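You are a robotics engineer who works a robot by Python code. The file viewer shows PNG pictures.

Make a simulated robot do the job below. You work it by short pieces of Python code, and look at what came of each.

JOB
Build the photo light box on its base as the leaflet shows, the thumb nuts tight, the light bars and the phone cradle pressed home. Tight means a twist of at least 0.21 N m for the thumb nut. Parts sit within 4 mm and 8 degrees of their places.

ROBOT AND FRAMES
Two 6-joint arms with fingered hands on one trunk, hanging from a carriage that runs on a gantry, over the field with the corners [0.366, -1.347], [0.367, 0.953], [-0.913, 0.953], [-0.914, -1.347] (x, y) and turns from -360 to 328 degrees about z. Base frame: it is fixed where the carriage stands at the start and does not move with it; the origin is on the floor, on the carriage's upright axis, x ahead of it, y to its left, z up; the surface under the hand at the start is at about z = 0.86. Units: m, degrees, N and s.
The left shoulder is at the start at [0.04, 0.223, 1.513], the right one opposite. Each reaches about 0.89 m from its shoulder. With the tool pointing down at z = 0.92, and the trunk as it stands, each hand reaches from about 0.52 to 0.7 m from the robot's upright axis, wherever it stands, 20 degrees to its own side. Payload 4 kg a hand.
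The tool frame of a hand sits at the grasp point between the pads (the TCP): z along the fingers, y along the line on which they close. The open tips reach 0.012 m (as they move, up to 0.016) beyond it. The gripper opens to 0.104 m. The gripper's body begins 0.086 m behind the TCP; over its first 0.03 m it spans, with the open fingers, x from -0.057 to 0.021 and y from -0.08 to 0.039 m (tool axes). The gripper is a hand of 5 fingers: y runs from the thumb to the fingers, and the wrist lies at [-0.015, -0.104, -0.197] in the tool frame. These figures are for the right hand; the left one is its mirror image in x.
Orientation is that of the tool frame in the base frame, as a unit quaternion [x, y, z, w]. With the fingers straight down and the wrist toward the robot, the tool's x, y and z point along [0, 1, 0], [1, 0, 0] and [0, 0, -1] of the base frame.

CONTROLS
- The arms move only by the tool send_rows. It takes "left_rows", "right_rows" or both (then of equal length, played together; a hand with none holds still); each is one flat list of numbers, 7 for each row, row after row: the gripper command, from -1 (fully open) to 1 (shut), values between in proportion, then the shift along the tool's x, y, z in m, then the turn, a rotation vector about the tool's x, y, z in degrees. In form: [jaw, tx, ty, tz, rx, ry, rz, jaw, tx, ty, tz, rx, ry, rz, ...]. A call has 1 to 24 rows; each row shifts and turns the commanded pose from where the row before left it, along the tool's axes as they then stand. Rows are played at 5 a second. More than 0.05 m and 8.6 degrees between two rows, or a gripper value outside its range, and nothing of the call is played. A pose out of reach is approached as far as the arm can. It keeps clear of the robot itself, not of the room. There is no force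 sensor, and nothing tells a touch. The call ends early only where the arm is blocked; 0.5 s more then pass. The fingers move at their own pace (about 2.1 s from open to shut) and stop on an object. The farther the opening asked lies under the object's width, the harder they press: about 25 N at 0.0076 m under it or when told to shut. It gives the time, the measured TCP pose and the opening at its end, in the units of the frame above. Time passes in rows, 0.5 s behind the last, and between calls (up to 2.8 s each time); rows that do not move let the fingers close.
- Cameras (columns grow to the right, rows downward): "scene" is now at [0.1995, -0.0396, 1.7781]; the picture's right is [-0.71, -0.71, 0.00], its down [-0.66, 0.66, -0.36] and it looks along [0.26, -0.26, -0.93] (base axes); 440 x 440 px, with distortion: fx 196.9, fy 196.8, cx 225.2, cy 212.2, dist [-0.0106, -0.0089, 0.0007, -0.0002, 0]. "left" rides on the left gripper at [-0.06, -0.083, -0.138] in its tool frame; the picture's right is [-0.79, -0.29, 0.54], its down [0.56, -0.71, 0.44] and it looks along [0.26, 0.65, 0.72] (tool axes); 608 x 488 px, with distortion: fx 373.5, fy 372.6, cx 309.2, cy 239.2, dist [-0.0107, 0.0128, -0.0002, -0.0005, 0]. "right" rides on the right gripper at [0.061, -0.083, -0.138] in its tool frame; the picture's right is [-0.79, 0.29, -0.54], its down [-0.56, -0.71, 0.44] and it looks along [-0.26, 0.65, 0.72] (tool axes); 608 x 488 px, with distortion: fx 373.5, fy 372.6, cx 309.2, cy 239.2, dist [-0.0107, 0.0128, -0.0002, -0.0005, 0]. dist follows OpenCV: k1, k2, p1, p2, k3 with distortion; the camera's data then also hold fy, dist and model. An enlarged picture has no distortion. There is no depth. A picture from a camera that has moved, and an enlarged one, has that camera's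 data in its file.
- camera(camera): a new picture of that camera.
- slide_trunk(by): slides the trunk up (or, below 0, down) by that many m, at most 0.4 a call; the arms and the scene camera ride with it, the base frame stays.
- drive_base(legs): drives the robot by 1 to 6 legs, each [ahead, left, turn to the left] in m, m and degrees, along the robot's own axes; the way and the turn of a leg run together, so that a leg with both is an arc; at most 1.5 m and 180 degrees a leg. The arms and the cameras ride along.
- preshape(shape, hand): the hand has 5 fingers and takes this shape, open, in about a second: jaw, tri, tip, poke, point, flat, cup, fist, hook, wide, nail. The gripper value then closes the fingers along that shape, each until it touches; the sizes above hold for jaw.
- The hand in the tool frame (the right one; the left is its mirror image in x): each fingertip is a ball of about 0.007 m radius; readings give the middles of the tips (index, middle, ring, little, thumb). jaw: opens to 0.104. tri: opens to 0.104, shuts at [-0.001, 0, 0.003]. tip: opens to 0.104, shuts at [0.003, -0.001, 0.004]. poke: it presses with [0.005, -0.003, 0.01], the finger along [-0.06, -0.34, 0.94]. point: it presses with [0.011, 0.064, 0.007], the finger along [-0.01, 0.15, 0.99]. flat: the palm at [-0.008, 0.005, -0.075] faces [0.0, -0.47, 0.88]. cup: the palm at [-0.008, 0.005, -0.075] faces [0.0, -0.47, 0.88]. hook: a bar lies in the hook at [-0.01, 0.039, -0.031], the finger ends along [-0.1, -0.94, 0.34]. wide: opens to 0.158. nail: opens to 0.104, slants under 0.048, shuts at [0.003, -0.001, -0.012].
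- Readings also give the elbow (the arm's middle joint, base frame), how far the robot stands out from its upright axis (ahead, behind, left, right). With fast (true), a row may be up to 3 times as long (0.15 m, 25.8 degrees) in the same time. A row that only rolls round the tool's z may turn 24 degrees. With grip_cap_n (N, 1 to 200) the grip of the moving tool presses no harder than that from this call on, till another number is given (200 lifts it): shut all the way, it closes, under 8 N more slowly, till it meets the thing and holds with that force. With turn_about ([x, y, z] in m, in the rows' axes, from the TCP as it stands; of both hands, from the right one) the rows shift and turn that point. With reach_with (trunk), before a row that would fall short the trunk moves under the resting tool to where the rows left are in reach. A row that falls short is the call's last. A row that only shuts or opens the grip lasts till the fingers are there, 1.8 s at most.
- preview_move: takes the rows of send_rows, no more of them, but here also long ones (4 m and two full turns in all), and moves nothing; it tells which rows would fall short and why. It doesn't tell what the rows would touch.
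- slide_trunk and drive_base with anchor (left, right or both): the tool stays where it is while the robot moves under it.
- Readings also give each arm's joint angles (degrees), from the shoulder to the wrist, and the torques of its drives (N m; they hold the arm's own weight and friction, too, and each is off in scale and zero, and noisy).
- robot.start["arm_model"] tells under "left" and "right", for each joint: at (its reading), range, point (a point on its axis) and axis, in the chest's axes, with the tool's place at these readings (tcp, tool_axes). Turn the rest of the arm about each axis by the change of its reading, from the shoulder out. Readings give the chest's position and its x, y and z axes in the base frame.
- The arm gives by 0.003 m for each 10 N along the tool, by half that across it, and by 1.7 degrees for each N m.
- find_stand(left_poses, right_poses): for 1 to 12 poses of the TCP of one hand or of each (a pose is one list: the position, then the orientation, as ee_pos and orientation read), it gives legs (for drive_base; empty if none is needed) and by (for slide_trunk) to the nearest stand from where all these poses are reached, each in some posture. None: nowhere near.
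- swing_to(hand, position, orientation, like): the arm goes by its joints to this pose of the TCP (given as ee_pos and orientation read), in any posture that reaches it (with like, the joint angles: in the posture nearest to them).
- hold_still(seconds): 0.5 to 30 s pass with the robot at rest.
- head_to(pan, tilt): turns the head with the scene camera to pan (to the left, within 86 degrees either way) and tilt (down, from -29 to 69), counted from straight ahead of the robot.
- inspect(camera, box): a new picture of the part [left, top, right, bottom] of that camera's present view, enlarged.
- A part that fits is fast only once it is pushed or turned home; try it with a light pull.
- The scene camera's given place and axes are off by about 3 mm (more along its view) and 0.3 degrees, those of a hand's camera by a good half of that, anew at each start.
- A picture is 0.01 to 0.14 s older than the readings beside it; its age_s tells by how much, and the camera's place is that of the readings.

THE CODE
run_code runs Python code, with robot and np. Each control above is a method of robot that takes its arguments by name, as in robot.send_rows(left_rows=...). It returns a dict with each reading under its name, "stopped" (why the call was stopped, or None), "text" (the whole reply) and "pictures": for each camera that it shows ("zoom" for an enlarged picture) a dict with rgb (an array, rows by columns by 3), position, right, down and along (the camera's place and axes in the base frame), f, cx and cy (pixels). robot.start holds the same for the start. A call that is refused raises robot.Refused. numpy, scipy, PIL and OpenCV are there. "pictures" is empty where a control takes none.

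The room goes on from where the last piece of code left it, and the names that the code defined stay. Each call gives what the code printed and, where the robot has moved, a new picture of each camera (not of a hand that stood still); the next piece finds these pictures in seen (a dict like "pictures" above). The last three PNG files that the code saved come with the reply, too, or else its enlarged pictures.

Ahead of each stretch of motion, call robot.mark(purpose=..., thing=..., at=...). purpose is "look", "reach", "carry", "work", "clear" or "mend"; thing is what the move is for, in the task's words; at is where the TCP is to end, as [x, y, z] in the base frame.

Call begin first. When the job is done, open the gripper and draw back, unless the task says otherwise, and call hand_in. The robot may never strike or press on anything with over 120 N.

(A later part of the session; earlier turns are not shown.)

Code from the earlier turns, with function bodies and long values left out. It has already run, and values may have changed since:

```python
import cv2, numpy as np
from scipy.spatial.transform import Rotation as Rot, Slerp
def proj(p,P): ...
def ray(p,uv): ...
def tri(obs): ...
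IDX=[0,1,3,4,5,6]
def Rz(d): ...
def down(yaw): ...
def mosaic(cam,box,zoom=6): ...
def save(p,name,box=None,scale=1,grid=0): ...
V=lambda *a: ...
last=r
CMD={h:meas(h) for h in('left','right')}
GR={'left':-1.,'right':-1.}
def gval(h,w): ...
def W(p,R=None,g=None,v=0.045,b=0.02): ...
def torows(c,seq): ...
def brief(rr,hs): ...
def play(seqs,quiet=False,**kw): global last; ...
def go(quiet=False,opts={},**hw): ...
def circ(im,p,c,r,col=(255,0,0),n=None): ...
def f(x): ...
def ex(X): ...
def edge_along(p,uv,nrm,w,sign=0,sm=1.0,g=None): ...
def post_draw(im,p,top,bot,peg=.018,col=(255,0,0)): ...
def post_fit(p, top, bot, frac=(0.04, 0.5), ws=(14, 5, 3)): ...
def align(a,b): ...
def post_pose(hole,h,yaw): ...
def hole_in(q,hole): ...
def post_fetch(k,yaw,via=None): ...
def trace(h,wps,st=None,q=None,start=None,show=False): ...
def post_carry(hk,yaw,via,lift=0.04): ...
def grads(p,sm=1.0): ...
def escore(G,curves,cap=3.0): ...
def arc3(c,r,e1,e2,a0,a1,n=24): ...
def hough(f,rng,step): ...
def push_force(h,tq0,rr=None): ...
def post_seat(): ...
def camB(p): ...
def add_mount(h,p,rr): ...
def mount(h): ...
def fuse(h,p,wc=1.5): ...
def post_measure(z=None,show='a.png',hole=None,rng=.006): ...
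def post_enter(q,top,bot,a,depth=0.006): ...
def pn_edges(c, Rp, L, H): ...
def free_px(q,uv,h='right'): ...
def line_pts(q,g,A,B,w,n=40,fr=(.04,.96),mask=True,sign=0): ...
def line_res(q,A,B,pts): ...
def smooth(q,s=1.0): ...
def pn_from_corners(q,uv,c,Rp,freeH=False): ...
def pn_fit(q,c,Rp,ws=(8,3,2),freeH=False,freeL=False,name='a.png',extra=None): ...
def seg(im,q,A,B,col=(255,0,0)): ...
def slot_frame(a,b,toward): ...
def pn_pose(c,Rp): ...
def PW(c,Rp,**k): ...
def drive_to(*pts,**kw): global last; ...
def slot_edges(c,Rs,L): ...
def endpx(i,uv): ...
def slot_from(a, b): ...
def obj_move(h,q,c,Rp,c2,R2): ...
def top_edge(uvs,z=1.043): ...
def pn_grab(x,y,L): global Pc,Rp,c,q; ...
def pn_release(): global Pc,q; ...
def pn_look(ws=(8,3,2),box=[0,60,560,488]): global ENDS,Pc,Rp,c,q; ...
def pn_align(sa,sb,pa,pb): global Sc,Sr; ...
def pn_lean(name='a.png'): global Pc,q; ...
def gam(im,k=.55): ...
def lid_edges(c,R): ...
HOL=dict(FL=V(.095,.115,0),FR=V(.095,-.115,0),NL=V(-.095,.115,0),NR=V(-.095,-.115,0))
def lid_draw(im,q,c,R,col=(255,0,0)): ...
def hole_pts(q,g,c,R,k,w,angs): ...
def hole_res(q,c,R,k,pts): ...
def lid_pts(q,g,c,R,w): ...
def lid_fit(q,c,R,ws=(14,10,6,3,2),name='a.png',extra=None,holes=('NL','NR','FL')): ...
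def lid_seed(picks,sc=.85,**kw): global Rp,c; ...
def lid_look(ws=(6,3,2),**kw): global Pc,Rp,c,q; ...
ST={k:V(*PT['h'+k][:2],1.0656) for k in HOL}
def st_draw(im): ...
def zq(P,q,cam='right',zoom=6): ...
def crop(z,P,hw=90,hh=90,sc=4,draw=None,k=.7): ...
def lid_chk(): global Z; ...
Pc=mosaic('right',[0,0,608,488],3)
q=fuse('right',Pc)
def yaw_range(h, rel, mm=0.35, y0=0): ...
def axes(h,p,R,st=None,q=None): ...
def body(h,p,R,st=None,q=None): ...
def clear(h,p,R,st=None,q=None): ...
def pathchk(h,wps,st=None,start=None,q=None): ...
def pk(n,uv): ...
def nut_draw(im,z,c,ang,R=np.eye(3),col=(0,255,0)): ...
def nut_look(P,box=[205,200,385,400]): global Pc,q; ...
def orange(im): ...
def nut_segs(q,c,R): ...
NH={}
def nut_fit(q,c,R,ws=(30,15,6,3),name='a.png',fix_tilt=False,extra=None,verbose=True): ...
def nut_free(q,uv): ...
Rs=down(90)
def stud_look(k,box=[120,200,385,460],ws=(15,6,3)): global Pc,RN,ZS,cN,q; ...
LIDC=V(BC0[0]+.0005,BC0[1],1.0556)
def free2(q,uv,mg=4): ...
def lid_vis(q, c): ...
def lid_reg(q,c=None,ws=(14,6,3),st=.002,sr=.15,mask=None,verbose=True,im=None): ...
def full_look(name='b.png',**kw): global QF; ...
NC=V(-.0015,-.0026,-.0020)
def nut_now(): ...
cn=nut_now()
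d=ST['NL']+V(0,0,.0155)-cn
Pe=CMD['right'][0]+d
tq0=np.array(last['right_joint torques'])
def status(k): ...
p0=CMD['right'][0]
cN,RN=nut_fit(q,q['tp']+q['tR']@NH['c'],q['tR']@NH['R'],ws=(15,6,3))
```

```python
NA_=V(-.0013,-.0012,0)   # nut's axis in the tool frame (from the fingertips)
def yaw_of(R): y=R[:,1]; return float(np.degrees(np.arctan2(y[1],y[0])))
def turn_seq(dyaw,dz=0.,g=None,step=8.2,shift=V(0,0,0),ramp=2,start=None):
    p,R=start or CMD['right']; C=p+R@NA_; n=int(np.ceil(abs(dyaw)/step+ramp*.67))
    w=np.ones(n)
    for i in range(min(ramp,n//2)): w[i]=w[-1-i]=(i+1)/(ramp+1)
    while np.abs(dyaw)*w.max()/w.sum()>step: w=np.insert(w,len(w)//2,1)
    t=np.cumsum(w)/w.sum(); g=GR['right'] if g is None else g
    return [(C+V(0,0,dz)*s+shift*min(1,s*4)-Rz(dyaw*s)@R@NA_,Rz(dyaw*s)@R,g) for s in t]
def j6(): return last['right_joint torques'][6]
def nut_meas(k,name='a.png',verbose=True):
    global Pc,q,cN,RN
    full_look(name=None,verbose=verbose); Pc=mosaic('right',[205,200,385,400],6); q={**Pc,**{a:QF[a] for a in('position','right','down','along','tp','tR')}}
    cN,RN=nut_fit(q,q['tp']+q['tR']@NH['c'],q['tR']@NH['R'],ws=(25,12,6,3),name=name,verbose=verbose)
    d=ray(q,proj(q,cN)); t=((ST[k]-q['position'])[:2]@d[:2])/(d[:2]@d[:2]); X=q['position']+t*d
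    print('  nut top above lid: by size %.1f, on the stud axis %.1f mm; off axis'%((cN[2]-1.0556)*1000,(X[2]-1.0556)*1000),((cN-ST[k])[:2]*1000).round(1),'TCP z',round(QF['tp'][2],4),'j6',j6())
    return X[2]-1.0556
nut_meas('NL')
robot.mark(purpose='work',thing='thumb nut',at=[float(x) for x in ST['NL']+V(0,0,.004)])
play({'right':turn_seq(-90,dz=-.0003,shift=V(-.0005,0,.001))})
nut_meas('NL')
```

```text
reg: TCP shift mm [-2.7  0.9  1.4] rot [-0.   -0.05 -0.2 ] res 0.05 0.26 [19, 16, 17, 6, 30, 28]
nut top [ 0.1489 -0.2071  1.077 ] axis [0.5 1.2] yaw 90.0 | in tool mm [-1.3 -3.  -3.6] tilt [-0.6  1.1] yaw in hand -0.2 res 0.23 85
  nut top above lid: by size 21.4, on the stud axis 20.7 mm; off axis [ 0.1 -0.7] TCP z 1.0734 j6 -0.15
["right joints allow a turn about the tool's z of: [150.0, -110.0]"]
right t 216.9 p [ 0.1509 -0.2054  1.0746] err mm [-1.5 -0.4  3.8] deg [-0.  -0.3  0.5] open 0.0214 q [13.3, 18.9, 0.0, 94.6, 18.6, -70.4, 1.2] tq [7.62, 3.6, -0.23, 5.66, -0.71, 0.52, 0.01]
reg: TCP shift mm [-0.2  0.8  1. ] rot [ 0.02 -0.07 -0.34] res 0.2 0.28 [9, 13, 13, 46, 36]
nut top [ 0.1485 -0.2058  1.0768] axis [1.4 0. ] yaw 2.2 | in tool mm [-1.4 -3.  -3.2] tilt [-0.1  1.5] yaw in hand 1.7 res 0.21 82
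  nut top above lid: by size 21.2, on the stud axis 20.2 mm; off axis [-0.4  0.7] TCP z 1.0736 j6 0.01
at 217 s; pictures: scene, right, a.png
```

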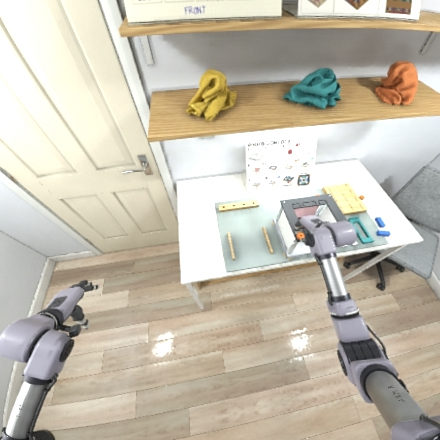

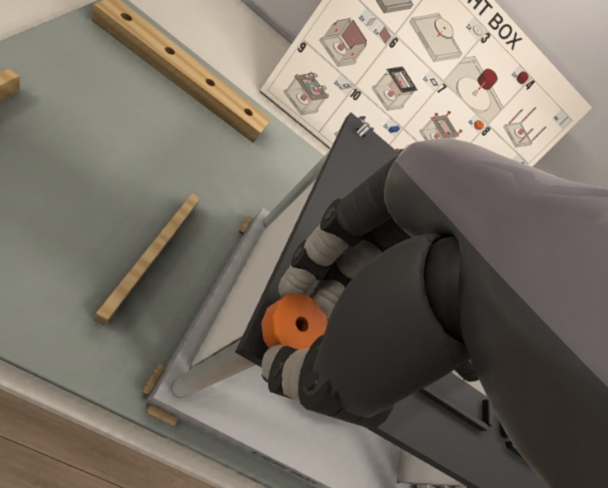

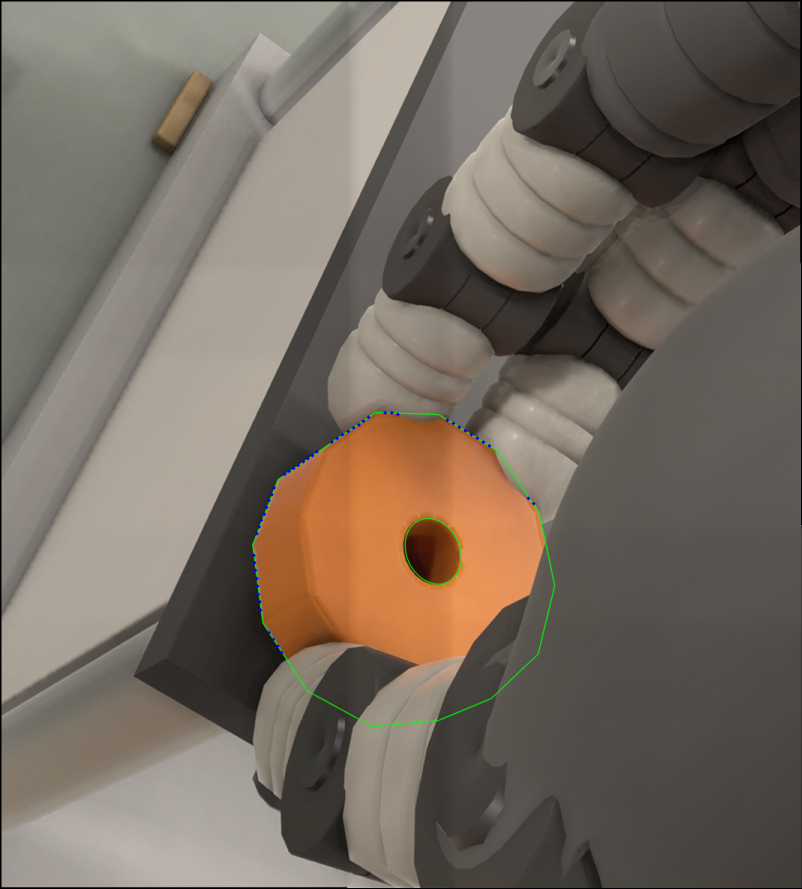

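```python
play({'right':turn_seq(-120,dz=-.0004,shift=V(-.0008,0,.001))})
nut_meas('NL')
```

```text
["right joints allow a turn about the tool's z of: [30.0, -230.0]"]
right t 220.5 p [ 0.1515 -0.2086  1.0733] err mm [ 0.6 -0.6  1.9] deg [ 0.  0. -0.] open 0.0218 q [39.9, 1.3, 0.0, 49.7, -32.2, -106.7, 114.2] tq [12.47, 1.06, -0.25, 5.59, -0.93, -0.38, 0.06]
reg: TCP shift mm [-2.  -0.6  0.9] rot [ 0.36 -0.21 -1.01] res 0.25 0.49 [44, 25, 8, 60, 60, 38, 27, 18]
nut top [ 0.149  -0.2059  1.0765] axis [-0.2 -1.3] yaw -118.0 | in tool mm [-1.4 -2.5 -2.9] tilt [0.  1.1] yaw in hand 1.0 res 0.21 84
  nut top above lid: by size 20.9, on the stud axis 20.4 mm; off axis [0.1 0.5] TCP z 1.0735 j6 0.06
at 220 s; pictures: scene, right, a.png
```

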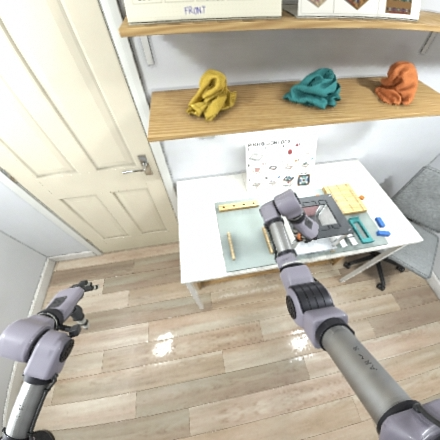

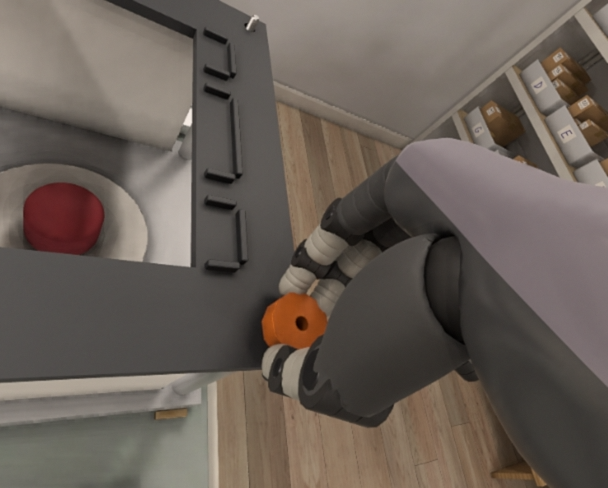

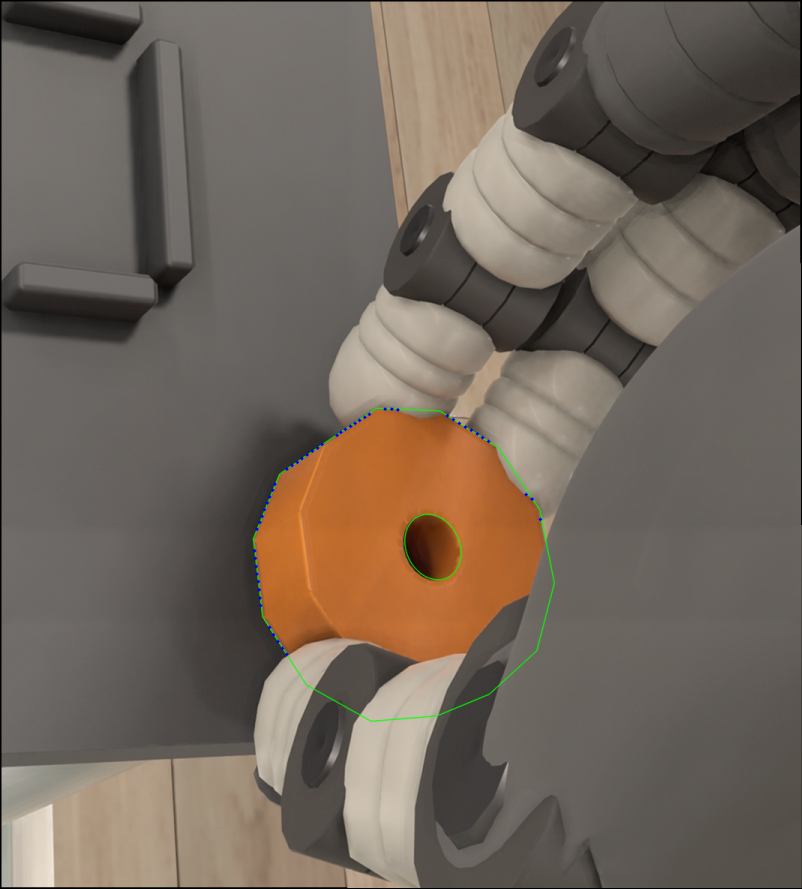

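```python
p,R=CMD['right']
play({'right':[(p+V(0,0,.0007),R,gval('right',.032)),(p+V(0,0,.0014),R,gval('right',.040)),(p+V(0,0,.0014),R,gval('right',.040))]})
nut_meas('NL'); full_look()
m=mosaic('scene',[275,215,325,255],6); save(m,'c.png',scale=3)
```

```text
["right joints allow a turn about the tool's z of: [30.0, -230.0]"]
right t 222.3 p [ 0.1493 -0.2078  1.0737] err mm [-1.6  0.2  0.9] deg [0.1 0.1 0.1] open 0.0406 q [39.7, 1.3, 0.0, 50.2, -32.2, -106.8, 113.9] tq [13.68, 1.19, -0.47, 6.42, -1.32, -0.33, 0.08]
reg: TCP shift mm [-2.4 -1.1  0.3] rot [-0.06 -0.06 -0.47] res 0.25 0.5 [44, 25, 7, 60, 60, 37, 25, 17]
nut top [ 0.1485 -0.2062  1.0754] axis [ 0.4 -0.3] yaw -118.4 | in tool mm [-0.6 -2.6 -2. ] tilt [ 0.1 -0.2] yaw in hand 1.2 res 0.38 116
  nut top above lid: by size 19.8, on the stud axis 20.2 mm; off axis [-0.4  0.3] TCP z 1.0734 j6 0.08
reg: TCP shift mm [-2.4 -1.1  0.3] rot [-0.06 -0.06 -0.47] res 0.25 0.5 [44, 25, 7, 60, 60, 37, 25, 17]
at 222 s; pictures: scene, right, a.png, b.png, c.png
```

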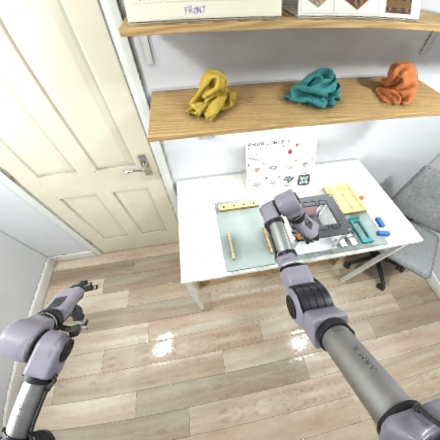

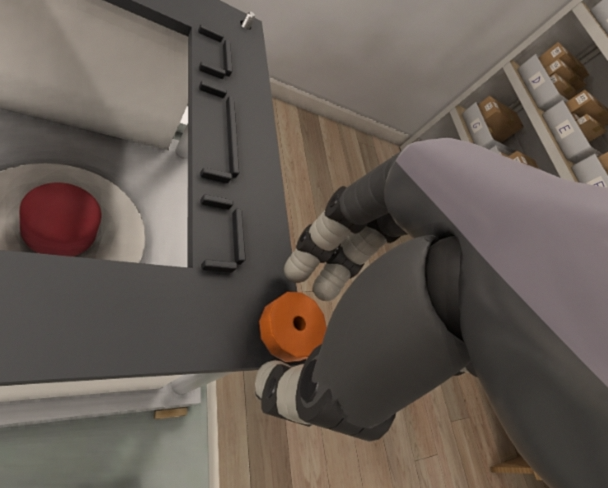

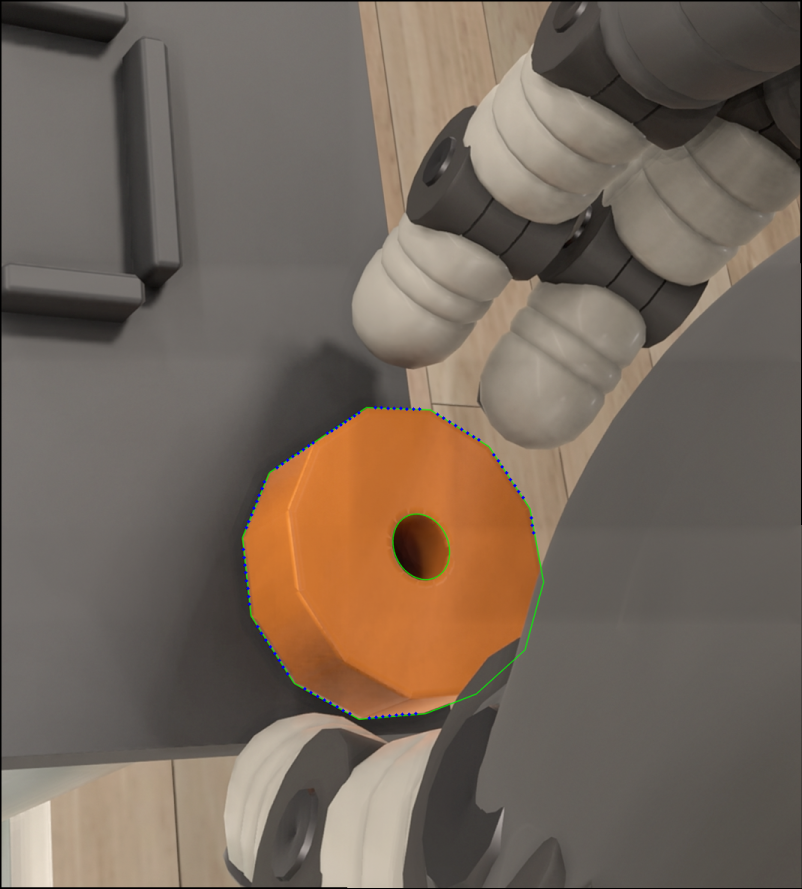

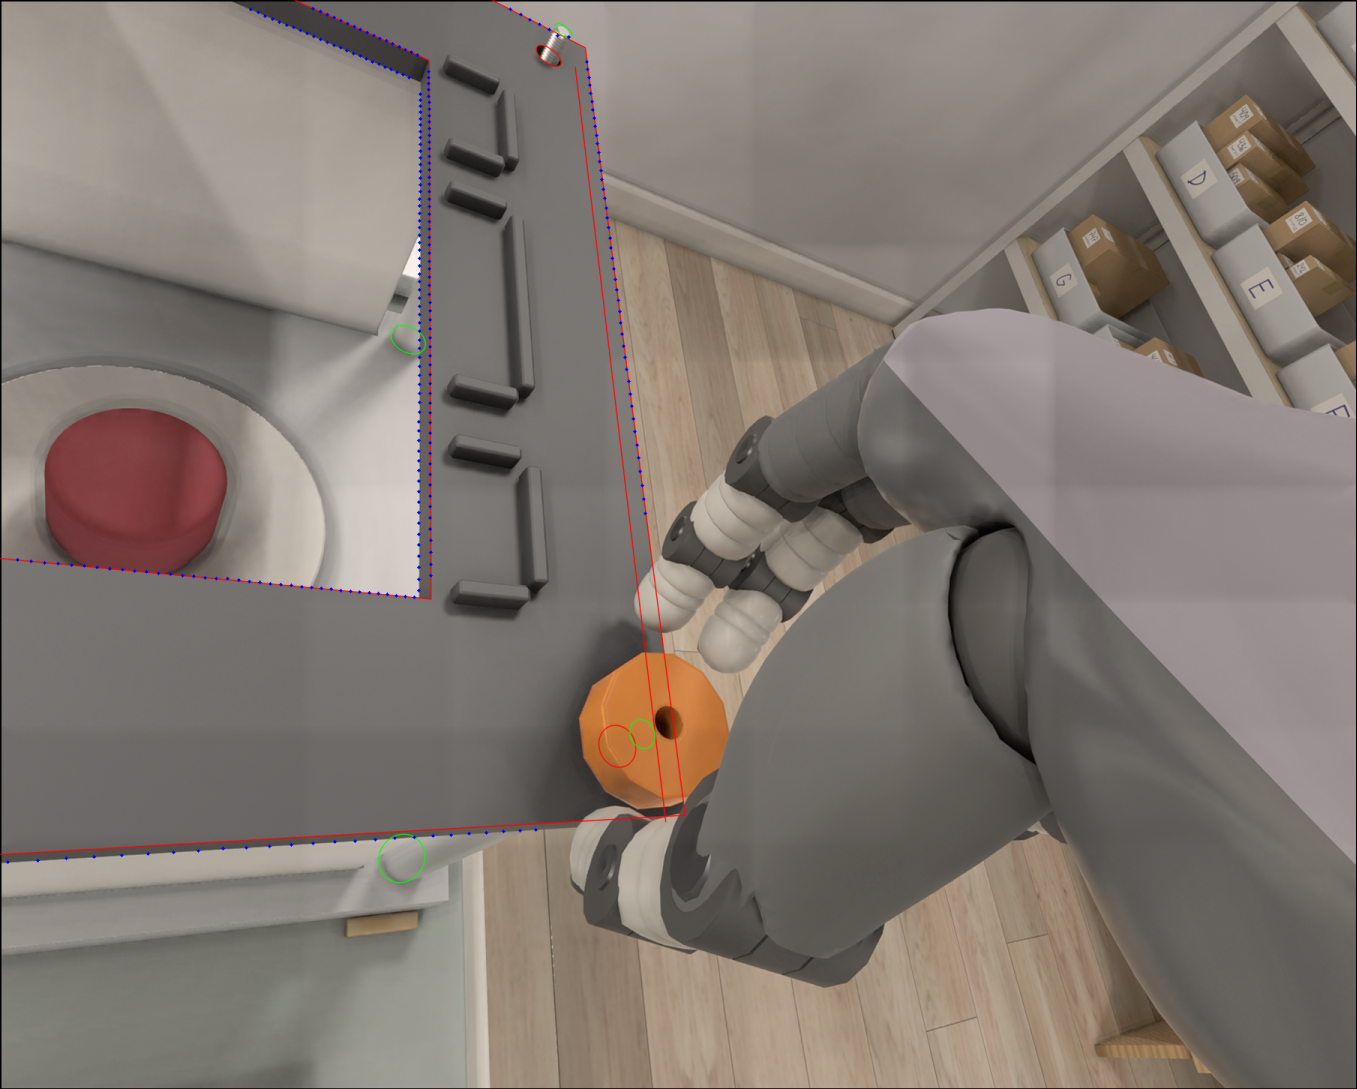

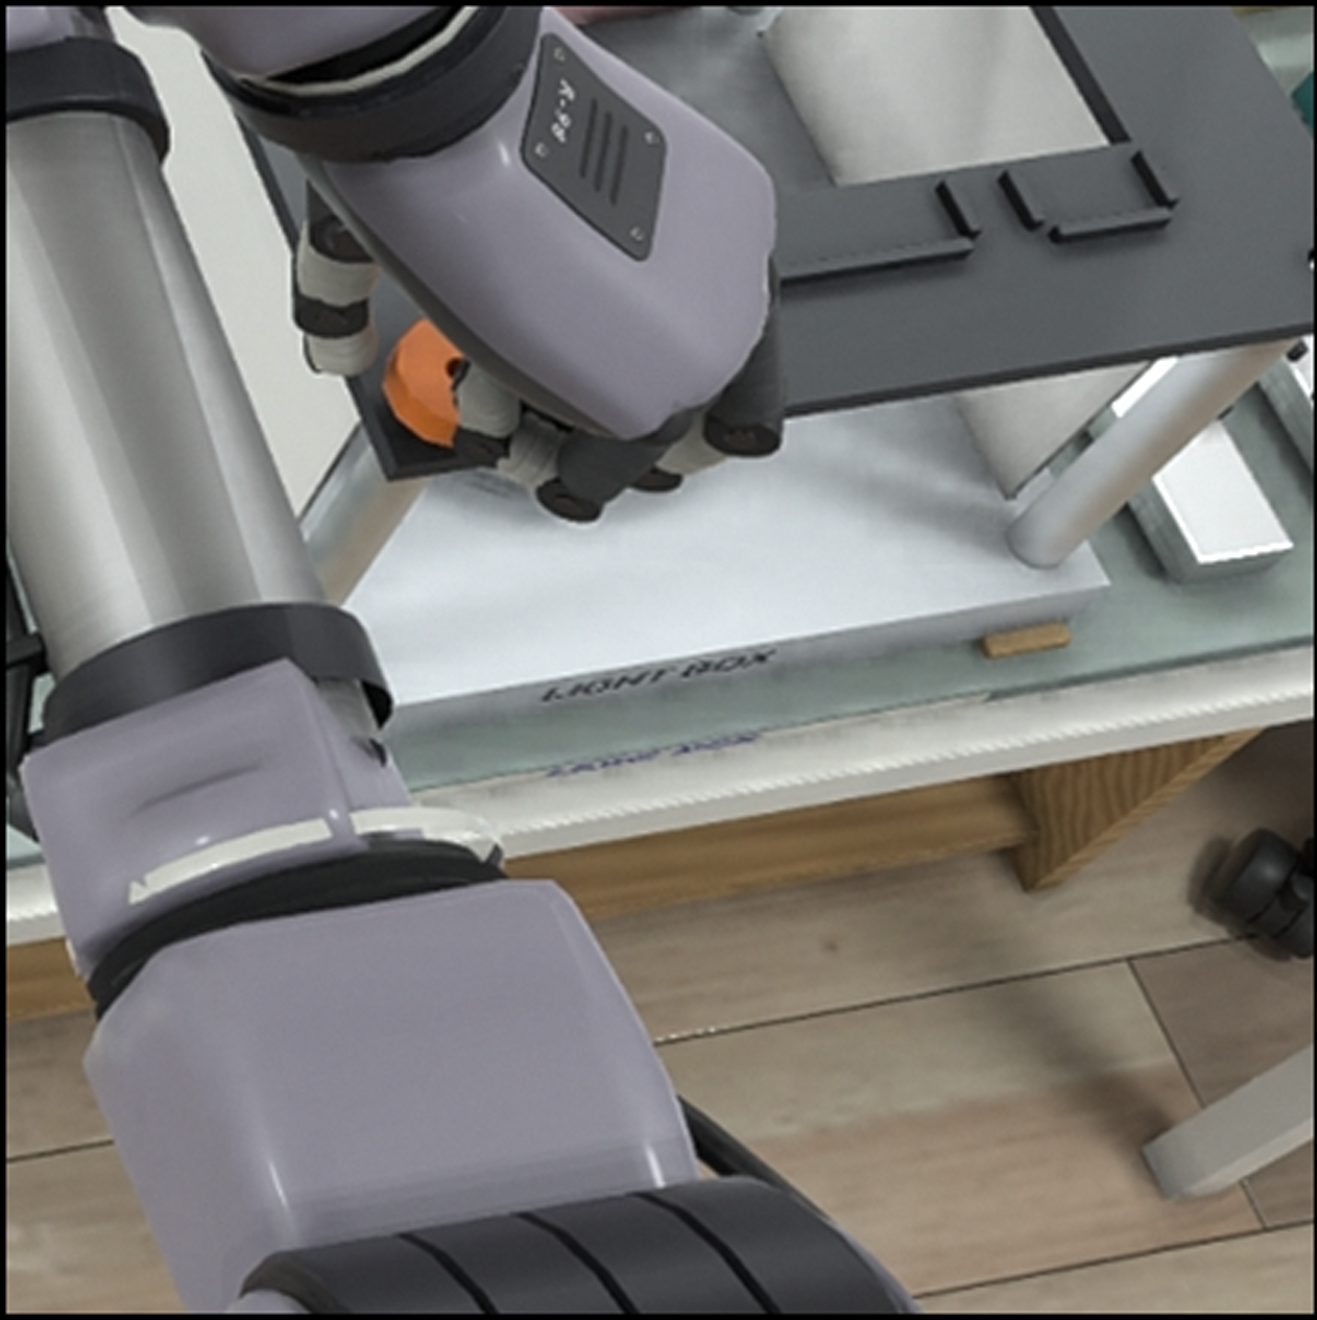

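```python
s=turn_seq(210,step=15,g=gval('right',.044),ramp=3); rows=torows(CMD['right'],s); print(len(s),np.array(rows).reshape(-1,7).round(4)[:6])
print(robot.preview_move(right_rows=rows)['text'][:600])
```

```text
17 [[  0.1538   0.0001  -0.0001   0.       0.      -0.      -3.75  ]
 [  0.1538   0.0001  -0.0002   0.       0.       0.      -7.5   ]
 [  0.1538   0.0002  -0.0003   0.       0.       0.     -11.25  ]
 [  0.1538   0.0003  -0.0004   0.       0.      -0.     -15.    ]
 [  0.1538   0.0003  -0.0004   0.       0.       0.     -15.    ]
 [  0.1538   0.0003  -0.0004   0.       0.       0.     -15.    ]]
every row is in reach
right fingertips at the last pose, as now bent (base frame): [[0.14, -0.178, 1.069], [0.158, -0.178, 1.069], [0.174, -0.212, 1.129], [0.19, -0.214, 1.135], [0.149, -0.233, 1.07]]
at 222 s; pictures: scene
```

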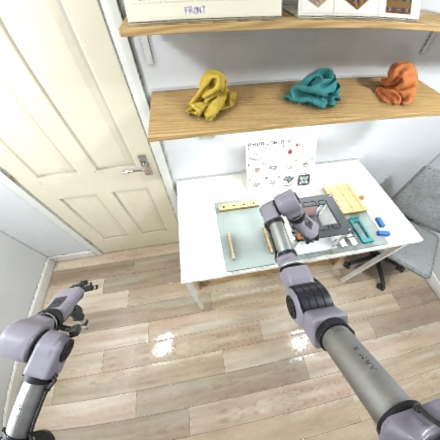

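```python
p,R=CMD['right']; Q=np.array(last['right_joint angles'])[IDX]
for ys in (range(-120,-165,-10),range(-120,115,10)):
    Qq=Q
    for y in ys:
        _,_,Qq,ok,mg=axes('right',p,down(y),None,Qq)
        if y<=-120 or y>=80: print(y,Qq.round(0),ok,round(mg,2),clear('right',p,down(y),None,Qq)[0])
```

```text
-120 [  40.    1.   49.  -32. -106.  114.] True 0.57 (0.042, 'thumb', 'nNL')
-130 [  45.    2.   42.  -28. -109.  125.] True 0.41 (0.042, 'thumb', 'nNL')
-140 [  50.    3.   33.  -24. -110.  135.] True 0.34 (0.042, 'thumb', 'nNL')
-150 [  56.    3.   21.  -18. -108.  146.] True 0.44 (0.043, 'thumb', 'nNL')
-160 [  60.    5.   15.  -13. -109.  155.] False 0.18 (0.044, 'thumb', 'nNL')
-120 [  40.    1.   49.  -32. -106.  114.] True 0.57 (0.042, 'thumb', 'nNL')
80 [ 38.  25.  60.  57. -99. -86.] True 1.06 (0.045, 'thumb', 'nNL')
90 [  43.   23.   51.   53. -104.  -98.] True 0.76 (0.045, 'thumb', 'nNL')
100 [  50.   21.   40.   48. -106. -110.] True 0.58 (0.045, 'thumb', 'nNL')
110 [  61.   18.   18.   38. -103. -127.] False 0.0 (0.044, 'thumb', 'nNL')
at 222 s; pictures: none, as the robot has not moved
```

```python
GO=gval('right',.046)
def back(dy=210,dz=0.,shift=V(0,0,0),opened=False,cap=15):
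    p,R=CMD['right']; s=([] if opened else [(p,R,GO)])+turn_seq(dy,dz=dz,step=15,g=GO,ramp=3,shift=shift); s.append((s[-1][0],s[-1][1],1.))
    play({'right':s},quiet=True,grip_cap_n=cap)
def fwd(dy=210,dz=None,step=10.5):
    play({'right':turn_seq(-dy,dz=-dy/360*.001 if dz is None else dz,step=step,g=1.,ramp=2)},quiet=True); brief(last,['right'])
back(opened=True,dz=.0005); brief(last,['right']); nut_meas('NL',name='b.png')
fwd(); nut_meas('NL')
```

```text
right t 227.6 p [ 0.1493 -0.205   1.0743] err mm [0.2 0.1 1. ] deg [ 0.1  0.1 -0. ] open 0.0236 q [42.0, 23.0, 0.0, 53.4, 54.2, -104.1, -96.4] tq [12.67, 4.67, -0.32, 6.53, -0.12, -0.04, 0.02]
reg: TCP shift mm [-2.7  1.3  0.3] rot [ 0.01 -0.05 -0.14] res 0.13 0.24 [18, 16, 17, 5, 30, 28]
nut top [ 0.1469 -0.2079  1.0762] axis [0.2 0.3] yaw 91.7 | in tool mm [-0.4 -4.3 -2.2] tilt [-0.2  0.2] yaw in hand 1.6 res 0.34 99
  nut top above lid: by size 20.6, on the stud axis 17.4 mm; off axis [-2.  -1.4] TCP z 1.074 j6 0.02
right t 232.4 p [ 0.1508 -0.2075  1.0744] err mm [-0.1  0.5  1.6] deg [-0.3 -0.2 -0.3] open 0.0214 q [39.9, 1.2, 0.0, 49.9, -32.5, -106.9, 114.4] tq [13.6, 1.23, -0.38, 6.39, -1.28, -0.37, 0.0]
reg: TCP shift mm [0.6 0.1 0.3] rot [-0.18  0.1  -0.06] res 0.25 0.49 [44, 25, 8, 60, 60, 39, 28, 20]
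nut top [ 0.1522 -0.2042  1.0759] axis [-0.2 -0.5] yaw -120.0 | in tool mm [-0.9 -3.2 -1.9] tilt [0.1 0.5] yaw in hand 0.2 res 0.33 85
  nut top above lid: by size 20.3, on the stud axis 14.8 mm; off axis [3.3 2.3] TCP z 1.074 j6 0.0
at 232 s; pictures: scene, right, b.png, a.png
```

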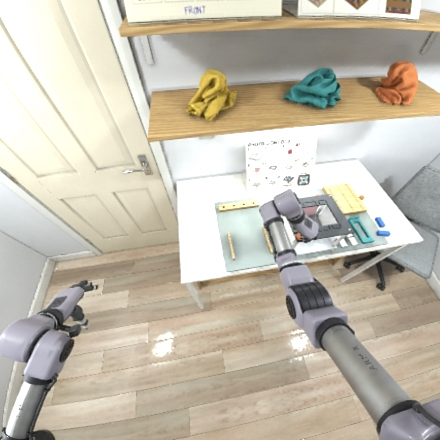

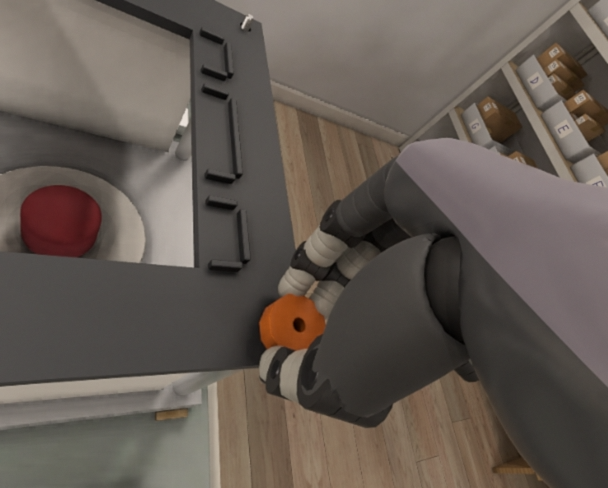

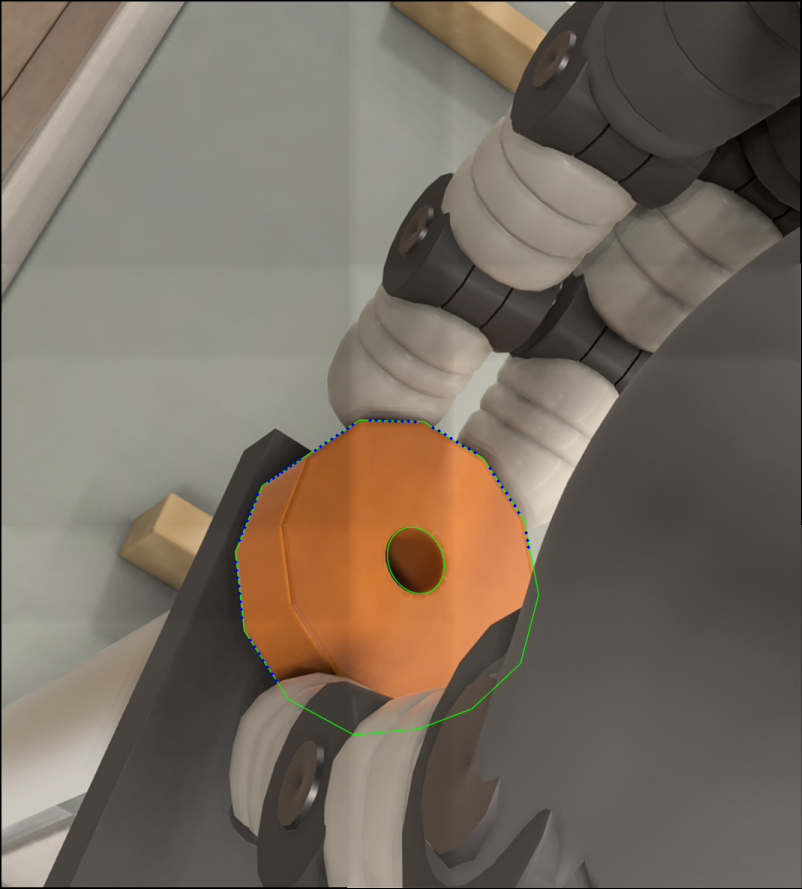

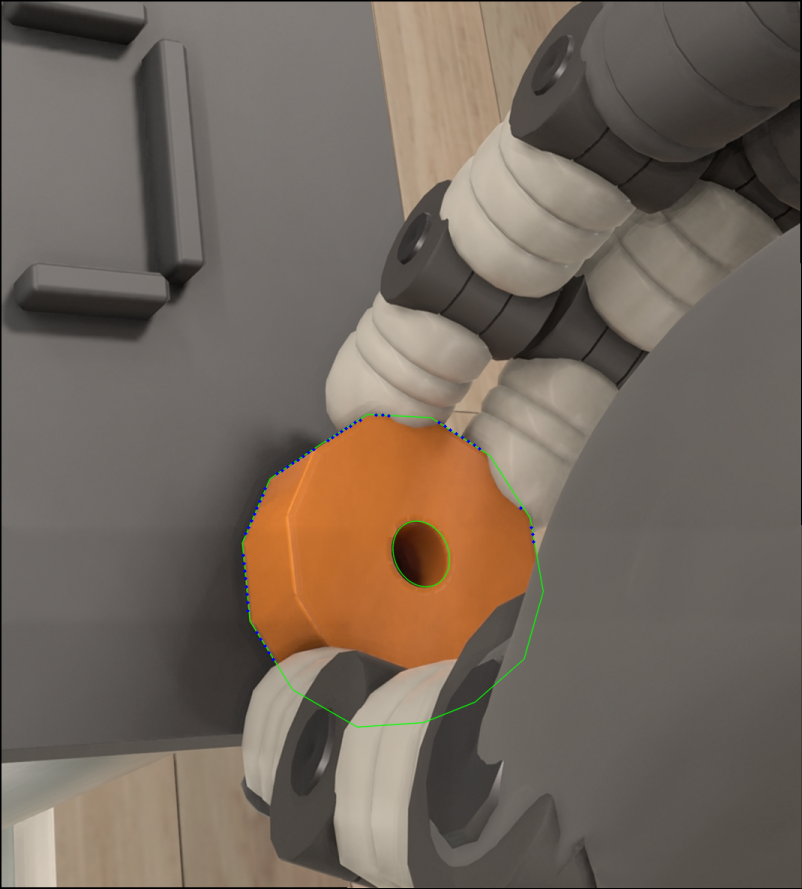

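```python
full_look(name='b.png')
P_=mosaic('right',[120,290,330,440],6); qq={**P_,**{a:QF[a] for a in('position','right','down','along')}}
im=gam(qq['rgb'],.7); lid_draw(im,qq,LIDC,np.eye(3))
for z in(.8982,.95,1.0,1.0476): circ(im,qq,V(*ST['NL'][:2],z),.008,(0,255,0),n=V(0,0,1))
save(im,'a.png')
z=crop(zq(ST['NR'],QF),ST['NR']-V(0,0,.005),100,100,4); im=z['rgb']; circ(im,z,ST['NR'],.002,(0,255,0),n=V(0,0,1)); circ(im,z,LIDC+HOL['NR'],.0045,n=V(0,0,1)); save(im,'c.png')
```

```text
reg: TCP shift mm [0.6 0.1 0.3] rot [-0.18  0.09 -0.06] res 0.24 0.47 [44, 25, 8, 60, 60, 39, 28, 20]
at 232 s; pictures: b.png, a.png, c.png
```

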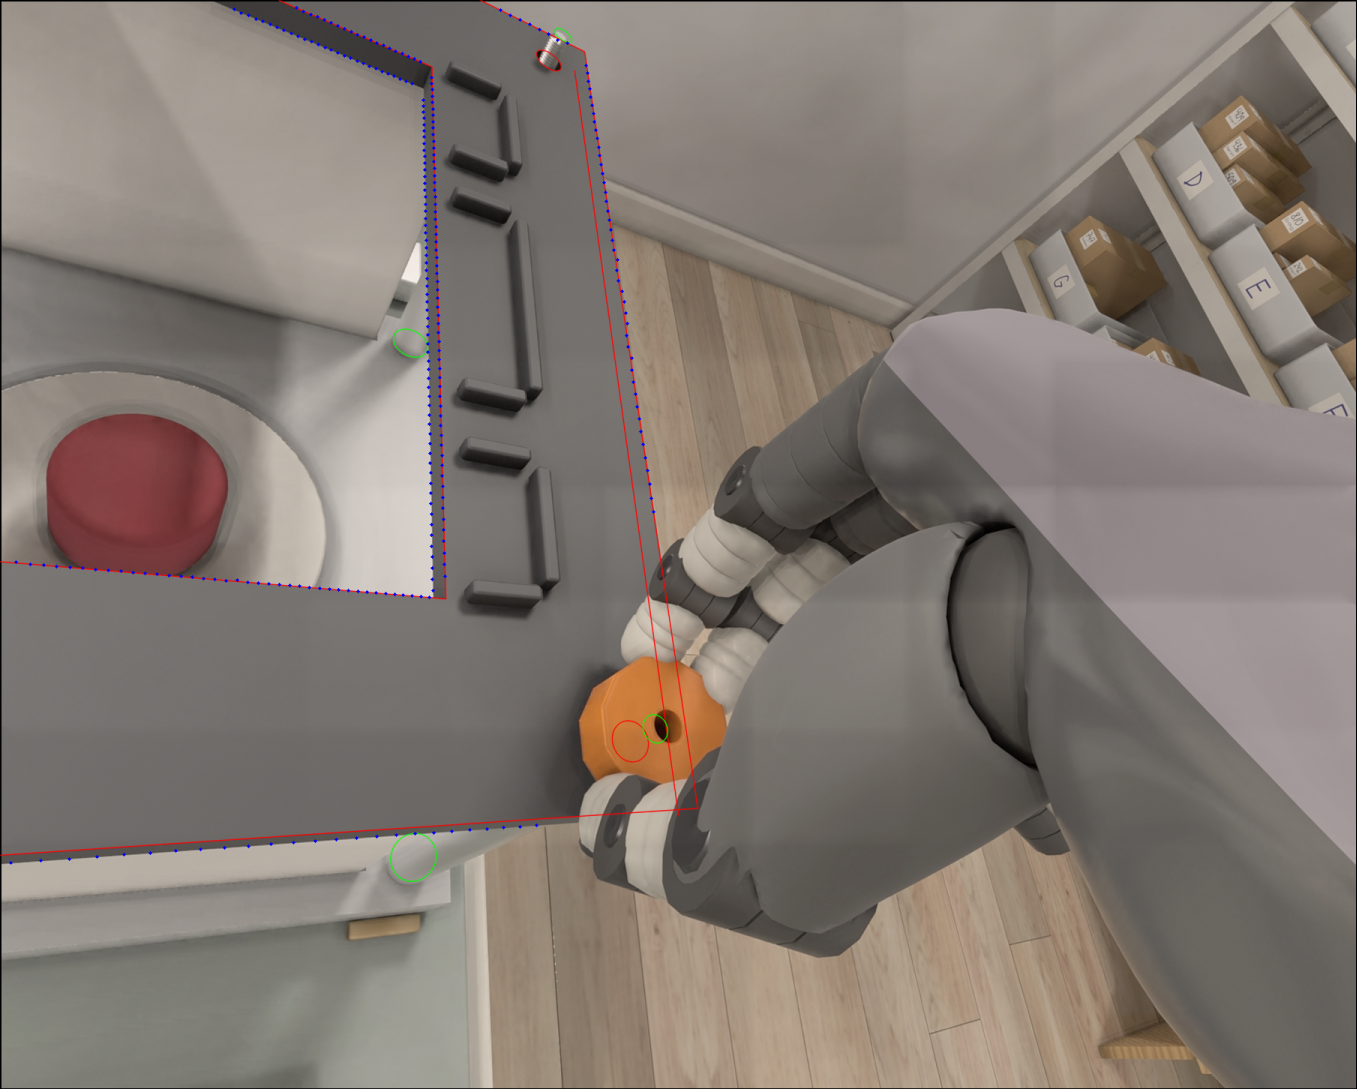

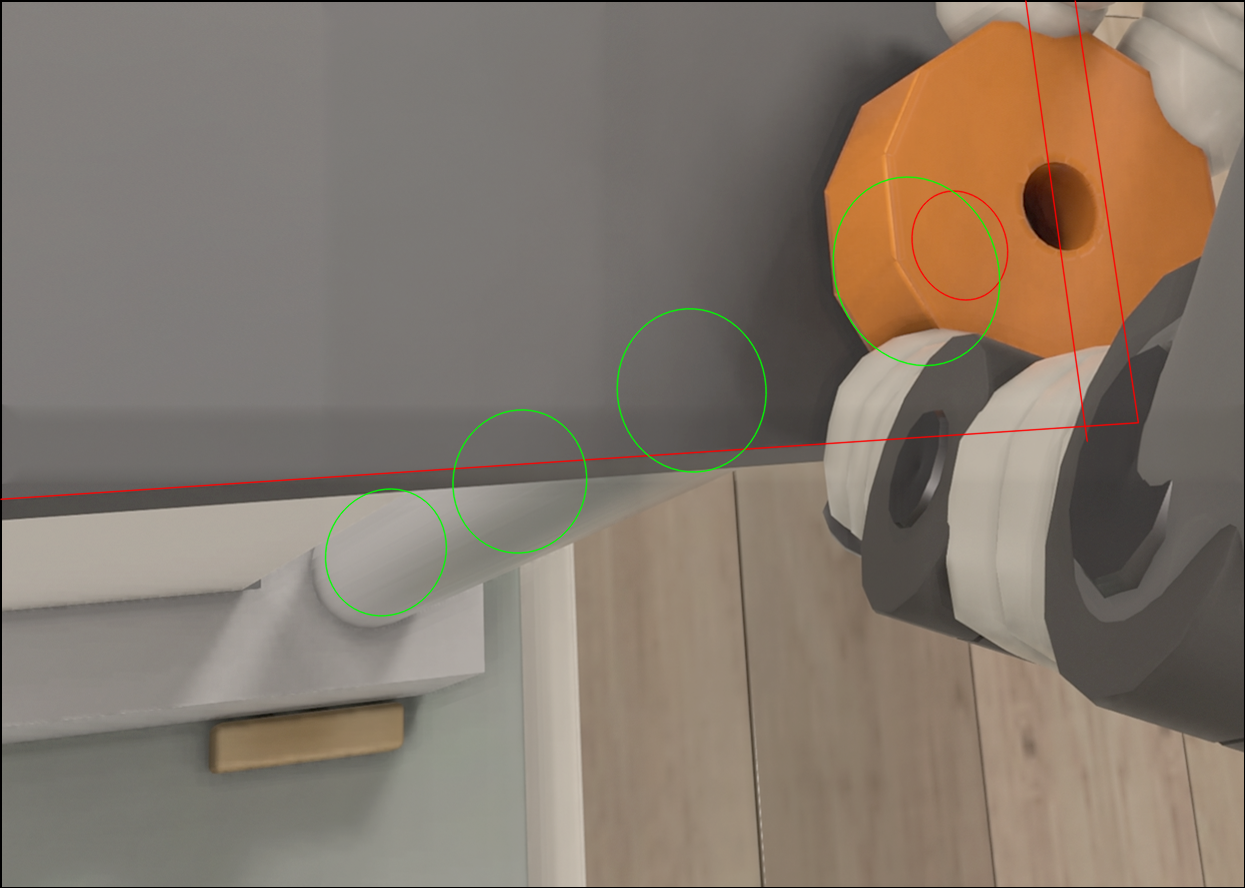

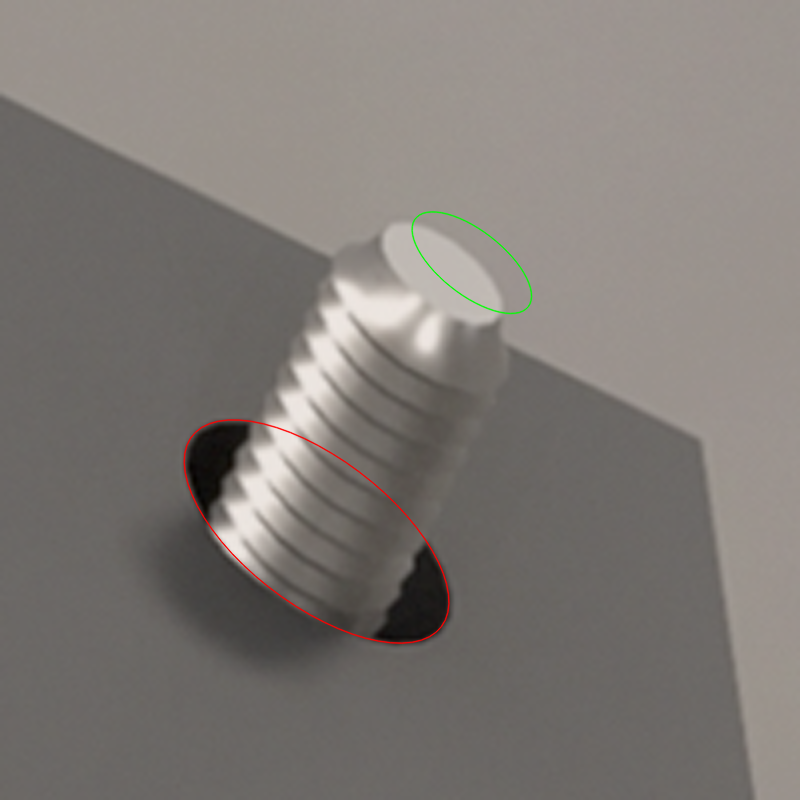

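```python
p,R=CMD['right']
play({'right':[(p,R,GO)]})
nut_meas('NL'); A1=(dict(q),proj(q,cN))
P_=mosaic('right',[120,290,330,440],6); qq={**P_,**{a:QF[a] for a in('position','right','down','along')}}
im=gam(qq['rgb'],.7); lid_draw(im,qq,LIDC,np.eye(3))
for z in(.8982,.95,1.0,1.0476): circ(im,qq,V(*ST['NL'][:2],z),.008,(0,255,0),n=V(0,0,1))
save(im,'b.png')
```

```text
["right joints allow a turn about the tool's z of: [30.0, -230.0]"]
right t 234.0 p [ 0.1507 -0.2073  1.0742] err mm [-0.2  0.7  1.4] deg [-0.3 -0.1 -0. ] open 0.0464 q [39.8, 1.2, 0.0, 49.9, -32.5, -106.8, 114.3] tq [13.56, 1.08, -0.25, 7.0, -1.34, -0.36, 0.04]
reg: TCP shift mm [0.9 1.  0.3] rot [-0.33  0.18  0.11] res 0.24 0.49 [44, 25, 7, 60, 60, 39, 27, 18]
nut top [ 0.1517 -0.2044  1.0751] axis [0.2 0.4] yaw -119.7 | in tool mm [-0.9 -1.8 -1.3] tilt [-0.1 -0.5] yaw in hand 0.6 res 0.28 116
  nut top above lid: by size 19.5, on the stud axis 14.9 mm; off axis [2.8 2.1] TCP z 1.0738 j6 0.04
at 234 s; pictures: scene, right, a.png, b.png
```

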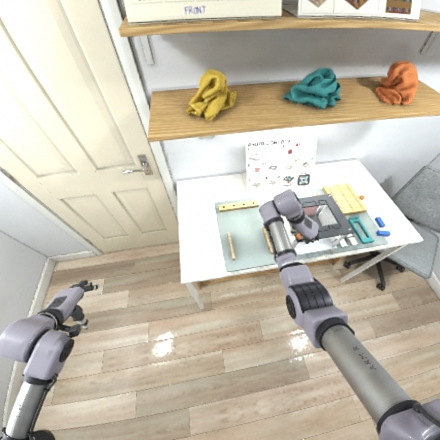

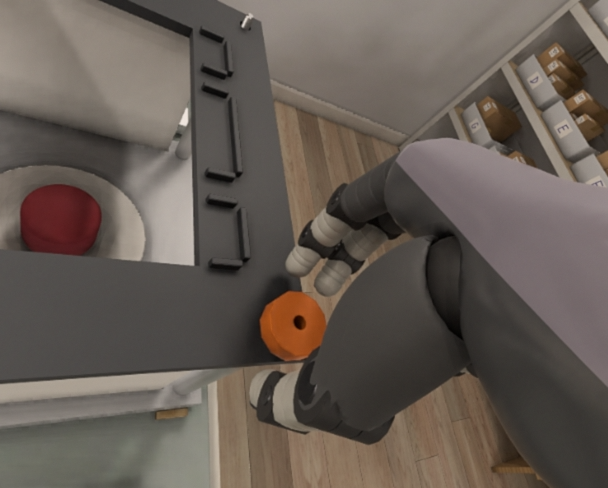

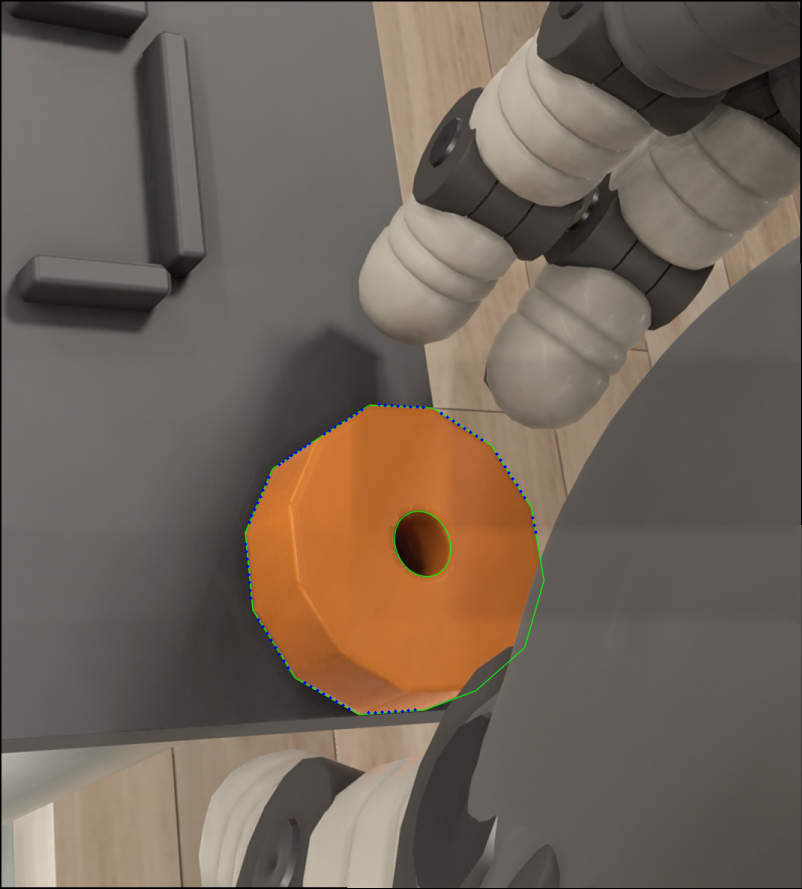

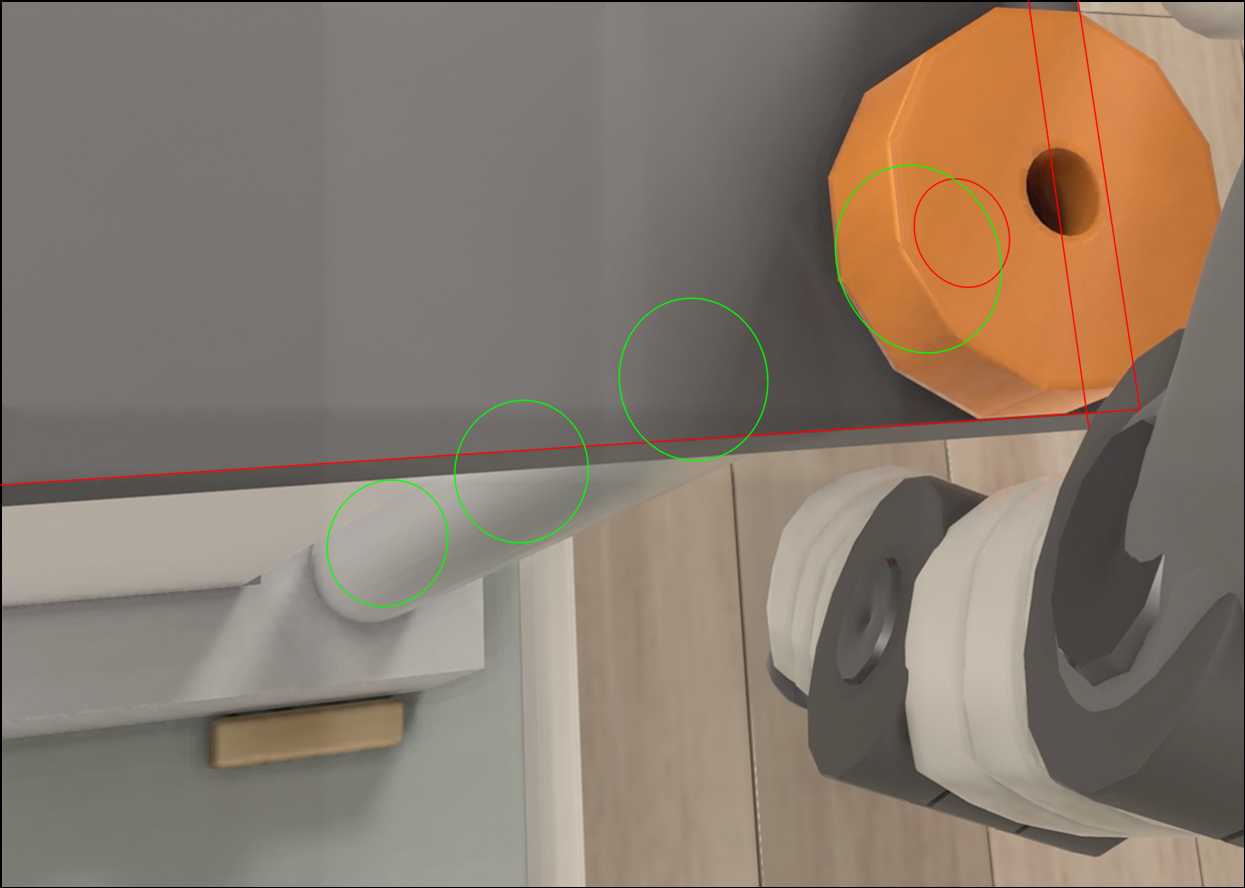

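```python
play({'right':turn_seq(210,dz=0,step=15,g=GO,ramp=3)})
nut_meas('NL'); A2=(dict(q),proj(q,cN))
X,e=tri([A1,A2]); print('top above lid',(X[2]-1.0556)*1000,'off',(X-ST['NL'])[:2]*1000,e)
full_look()
```

```text
["right joints allow a turn about the tool's z of: [240.0, -20.0]"]
right t 237.8 p [ 0.1492 -0.2047  1.0739] err mm [0.1 0.4 1.1] deg [ 0.3  0.  -0. ] open 0.0464 q [41.5, 23.1, 0.0, 54.1, 54.7, -104.1, -96.1] tq [13.19, 4.78, -0.49, 6.51, -0.12, -0.19, 0.1]
reg: TCP shift mm [-1.8 -1.9  7.9] rot [-0.02  0.55  0.02] res 0.24 1.43 [19, 18, 20, 7, 33, 30]
nut top [ 0.1483 -0.2104  1.0827] axis [-0.4 -0. ] yaw 89.4 | in tool mm [-1.3 -4.  -1.8] tilt [-0.   0.5] yaw in hand -0.4 res 0.47 113
  nut top above lid: by size 27.1, on the stud axis 22.5 mm; off axis [-0.6 -3.9] TCP z 1.081 j6 0.1
top above lid 18.913323098438404 off [2.8506 1.4334] [0.000624959314462197, 0.0006249593144622296]
reg: TCP shift mm [-1.8 -1.9  7.7] rot [0.01 0.63 0.01] res 0.23 1.58 [19, 18, 20, 7, 33, 29]
at 238 s; pictures: scene, right, a.png, b.png
```

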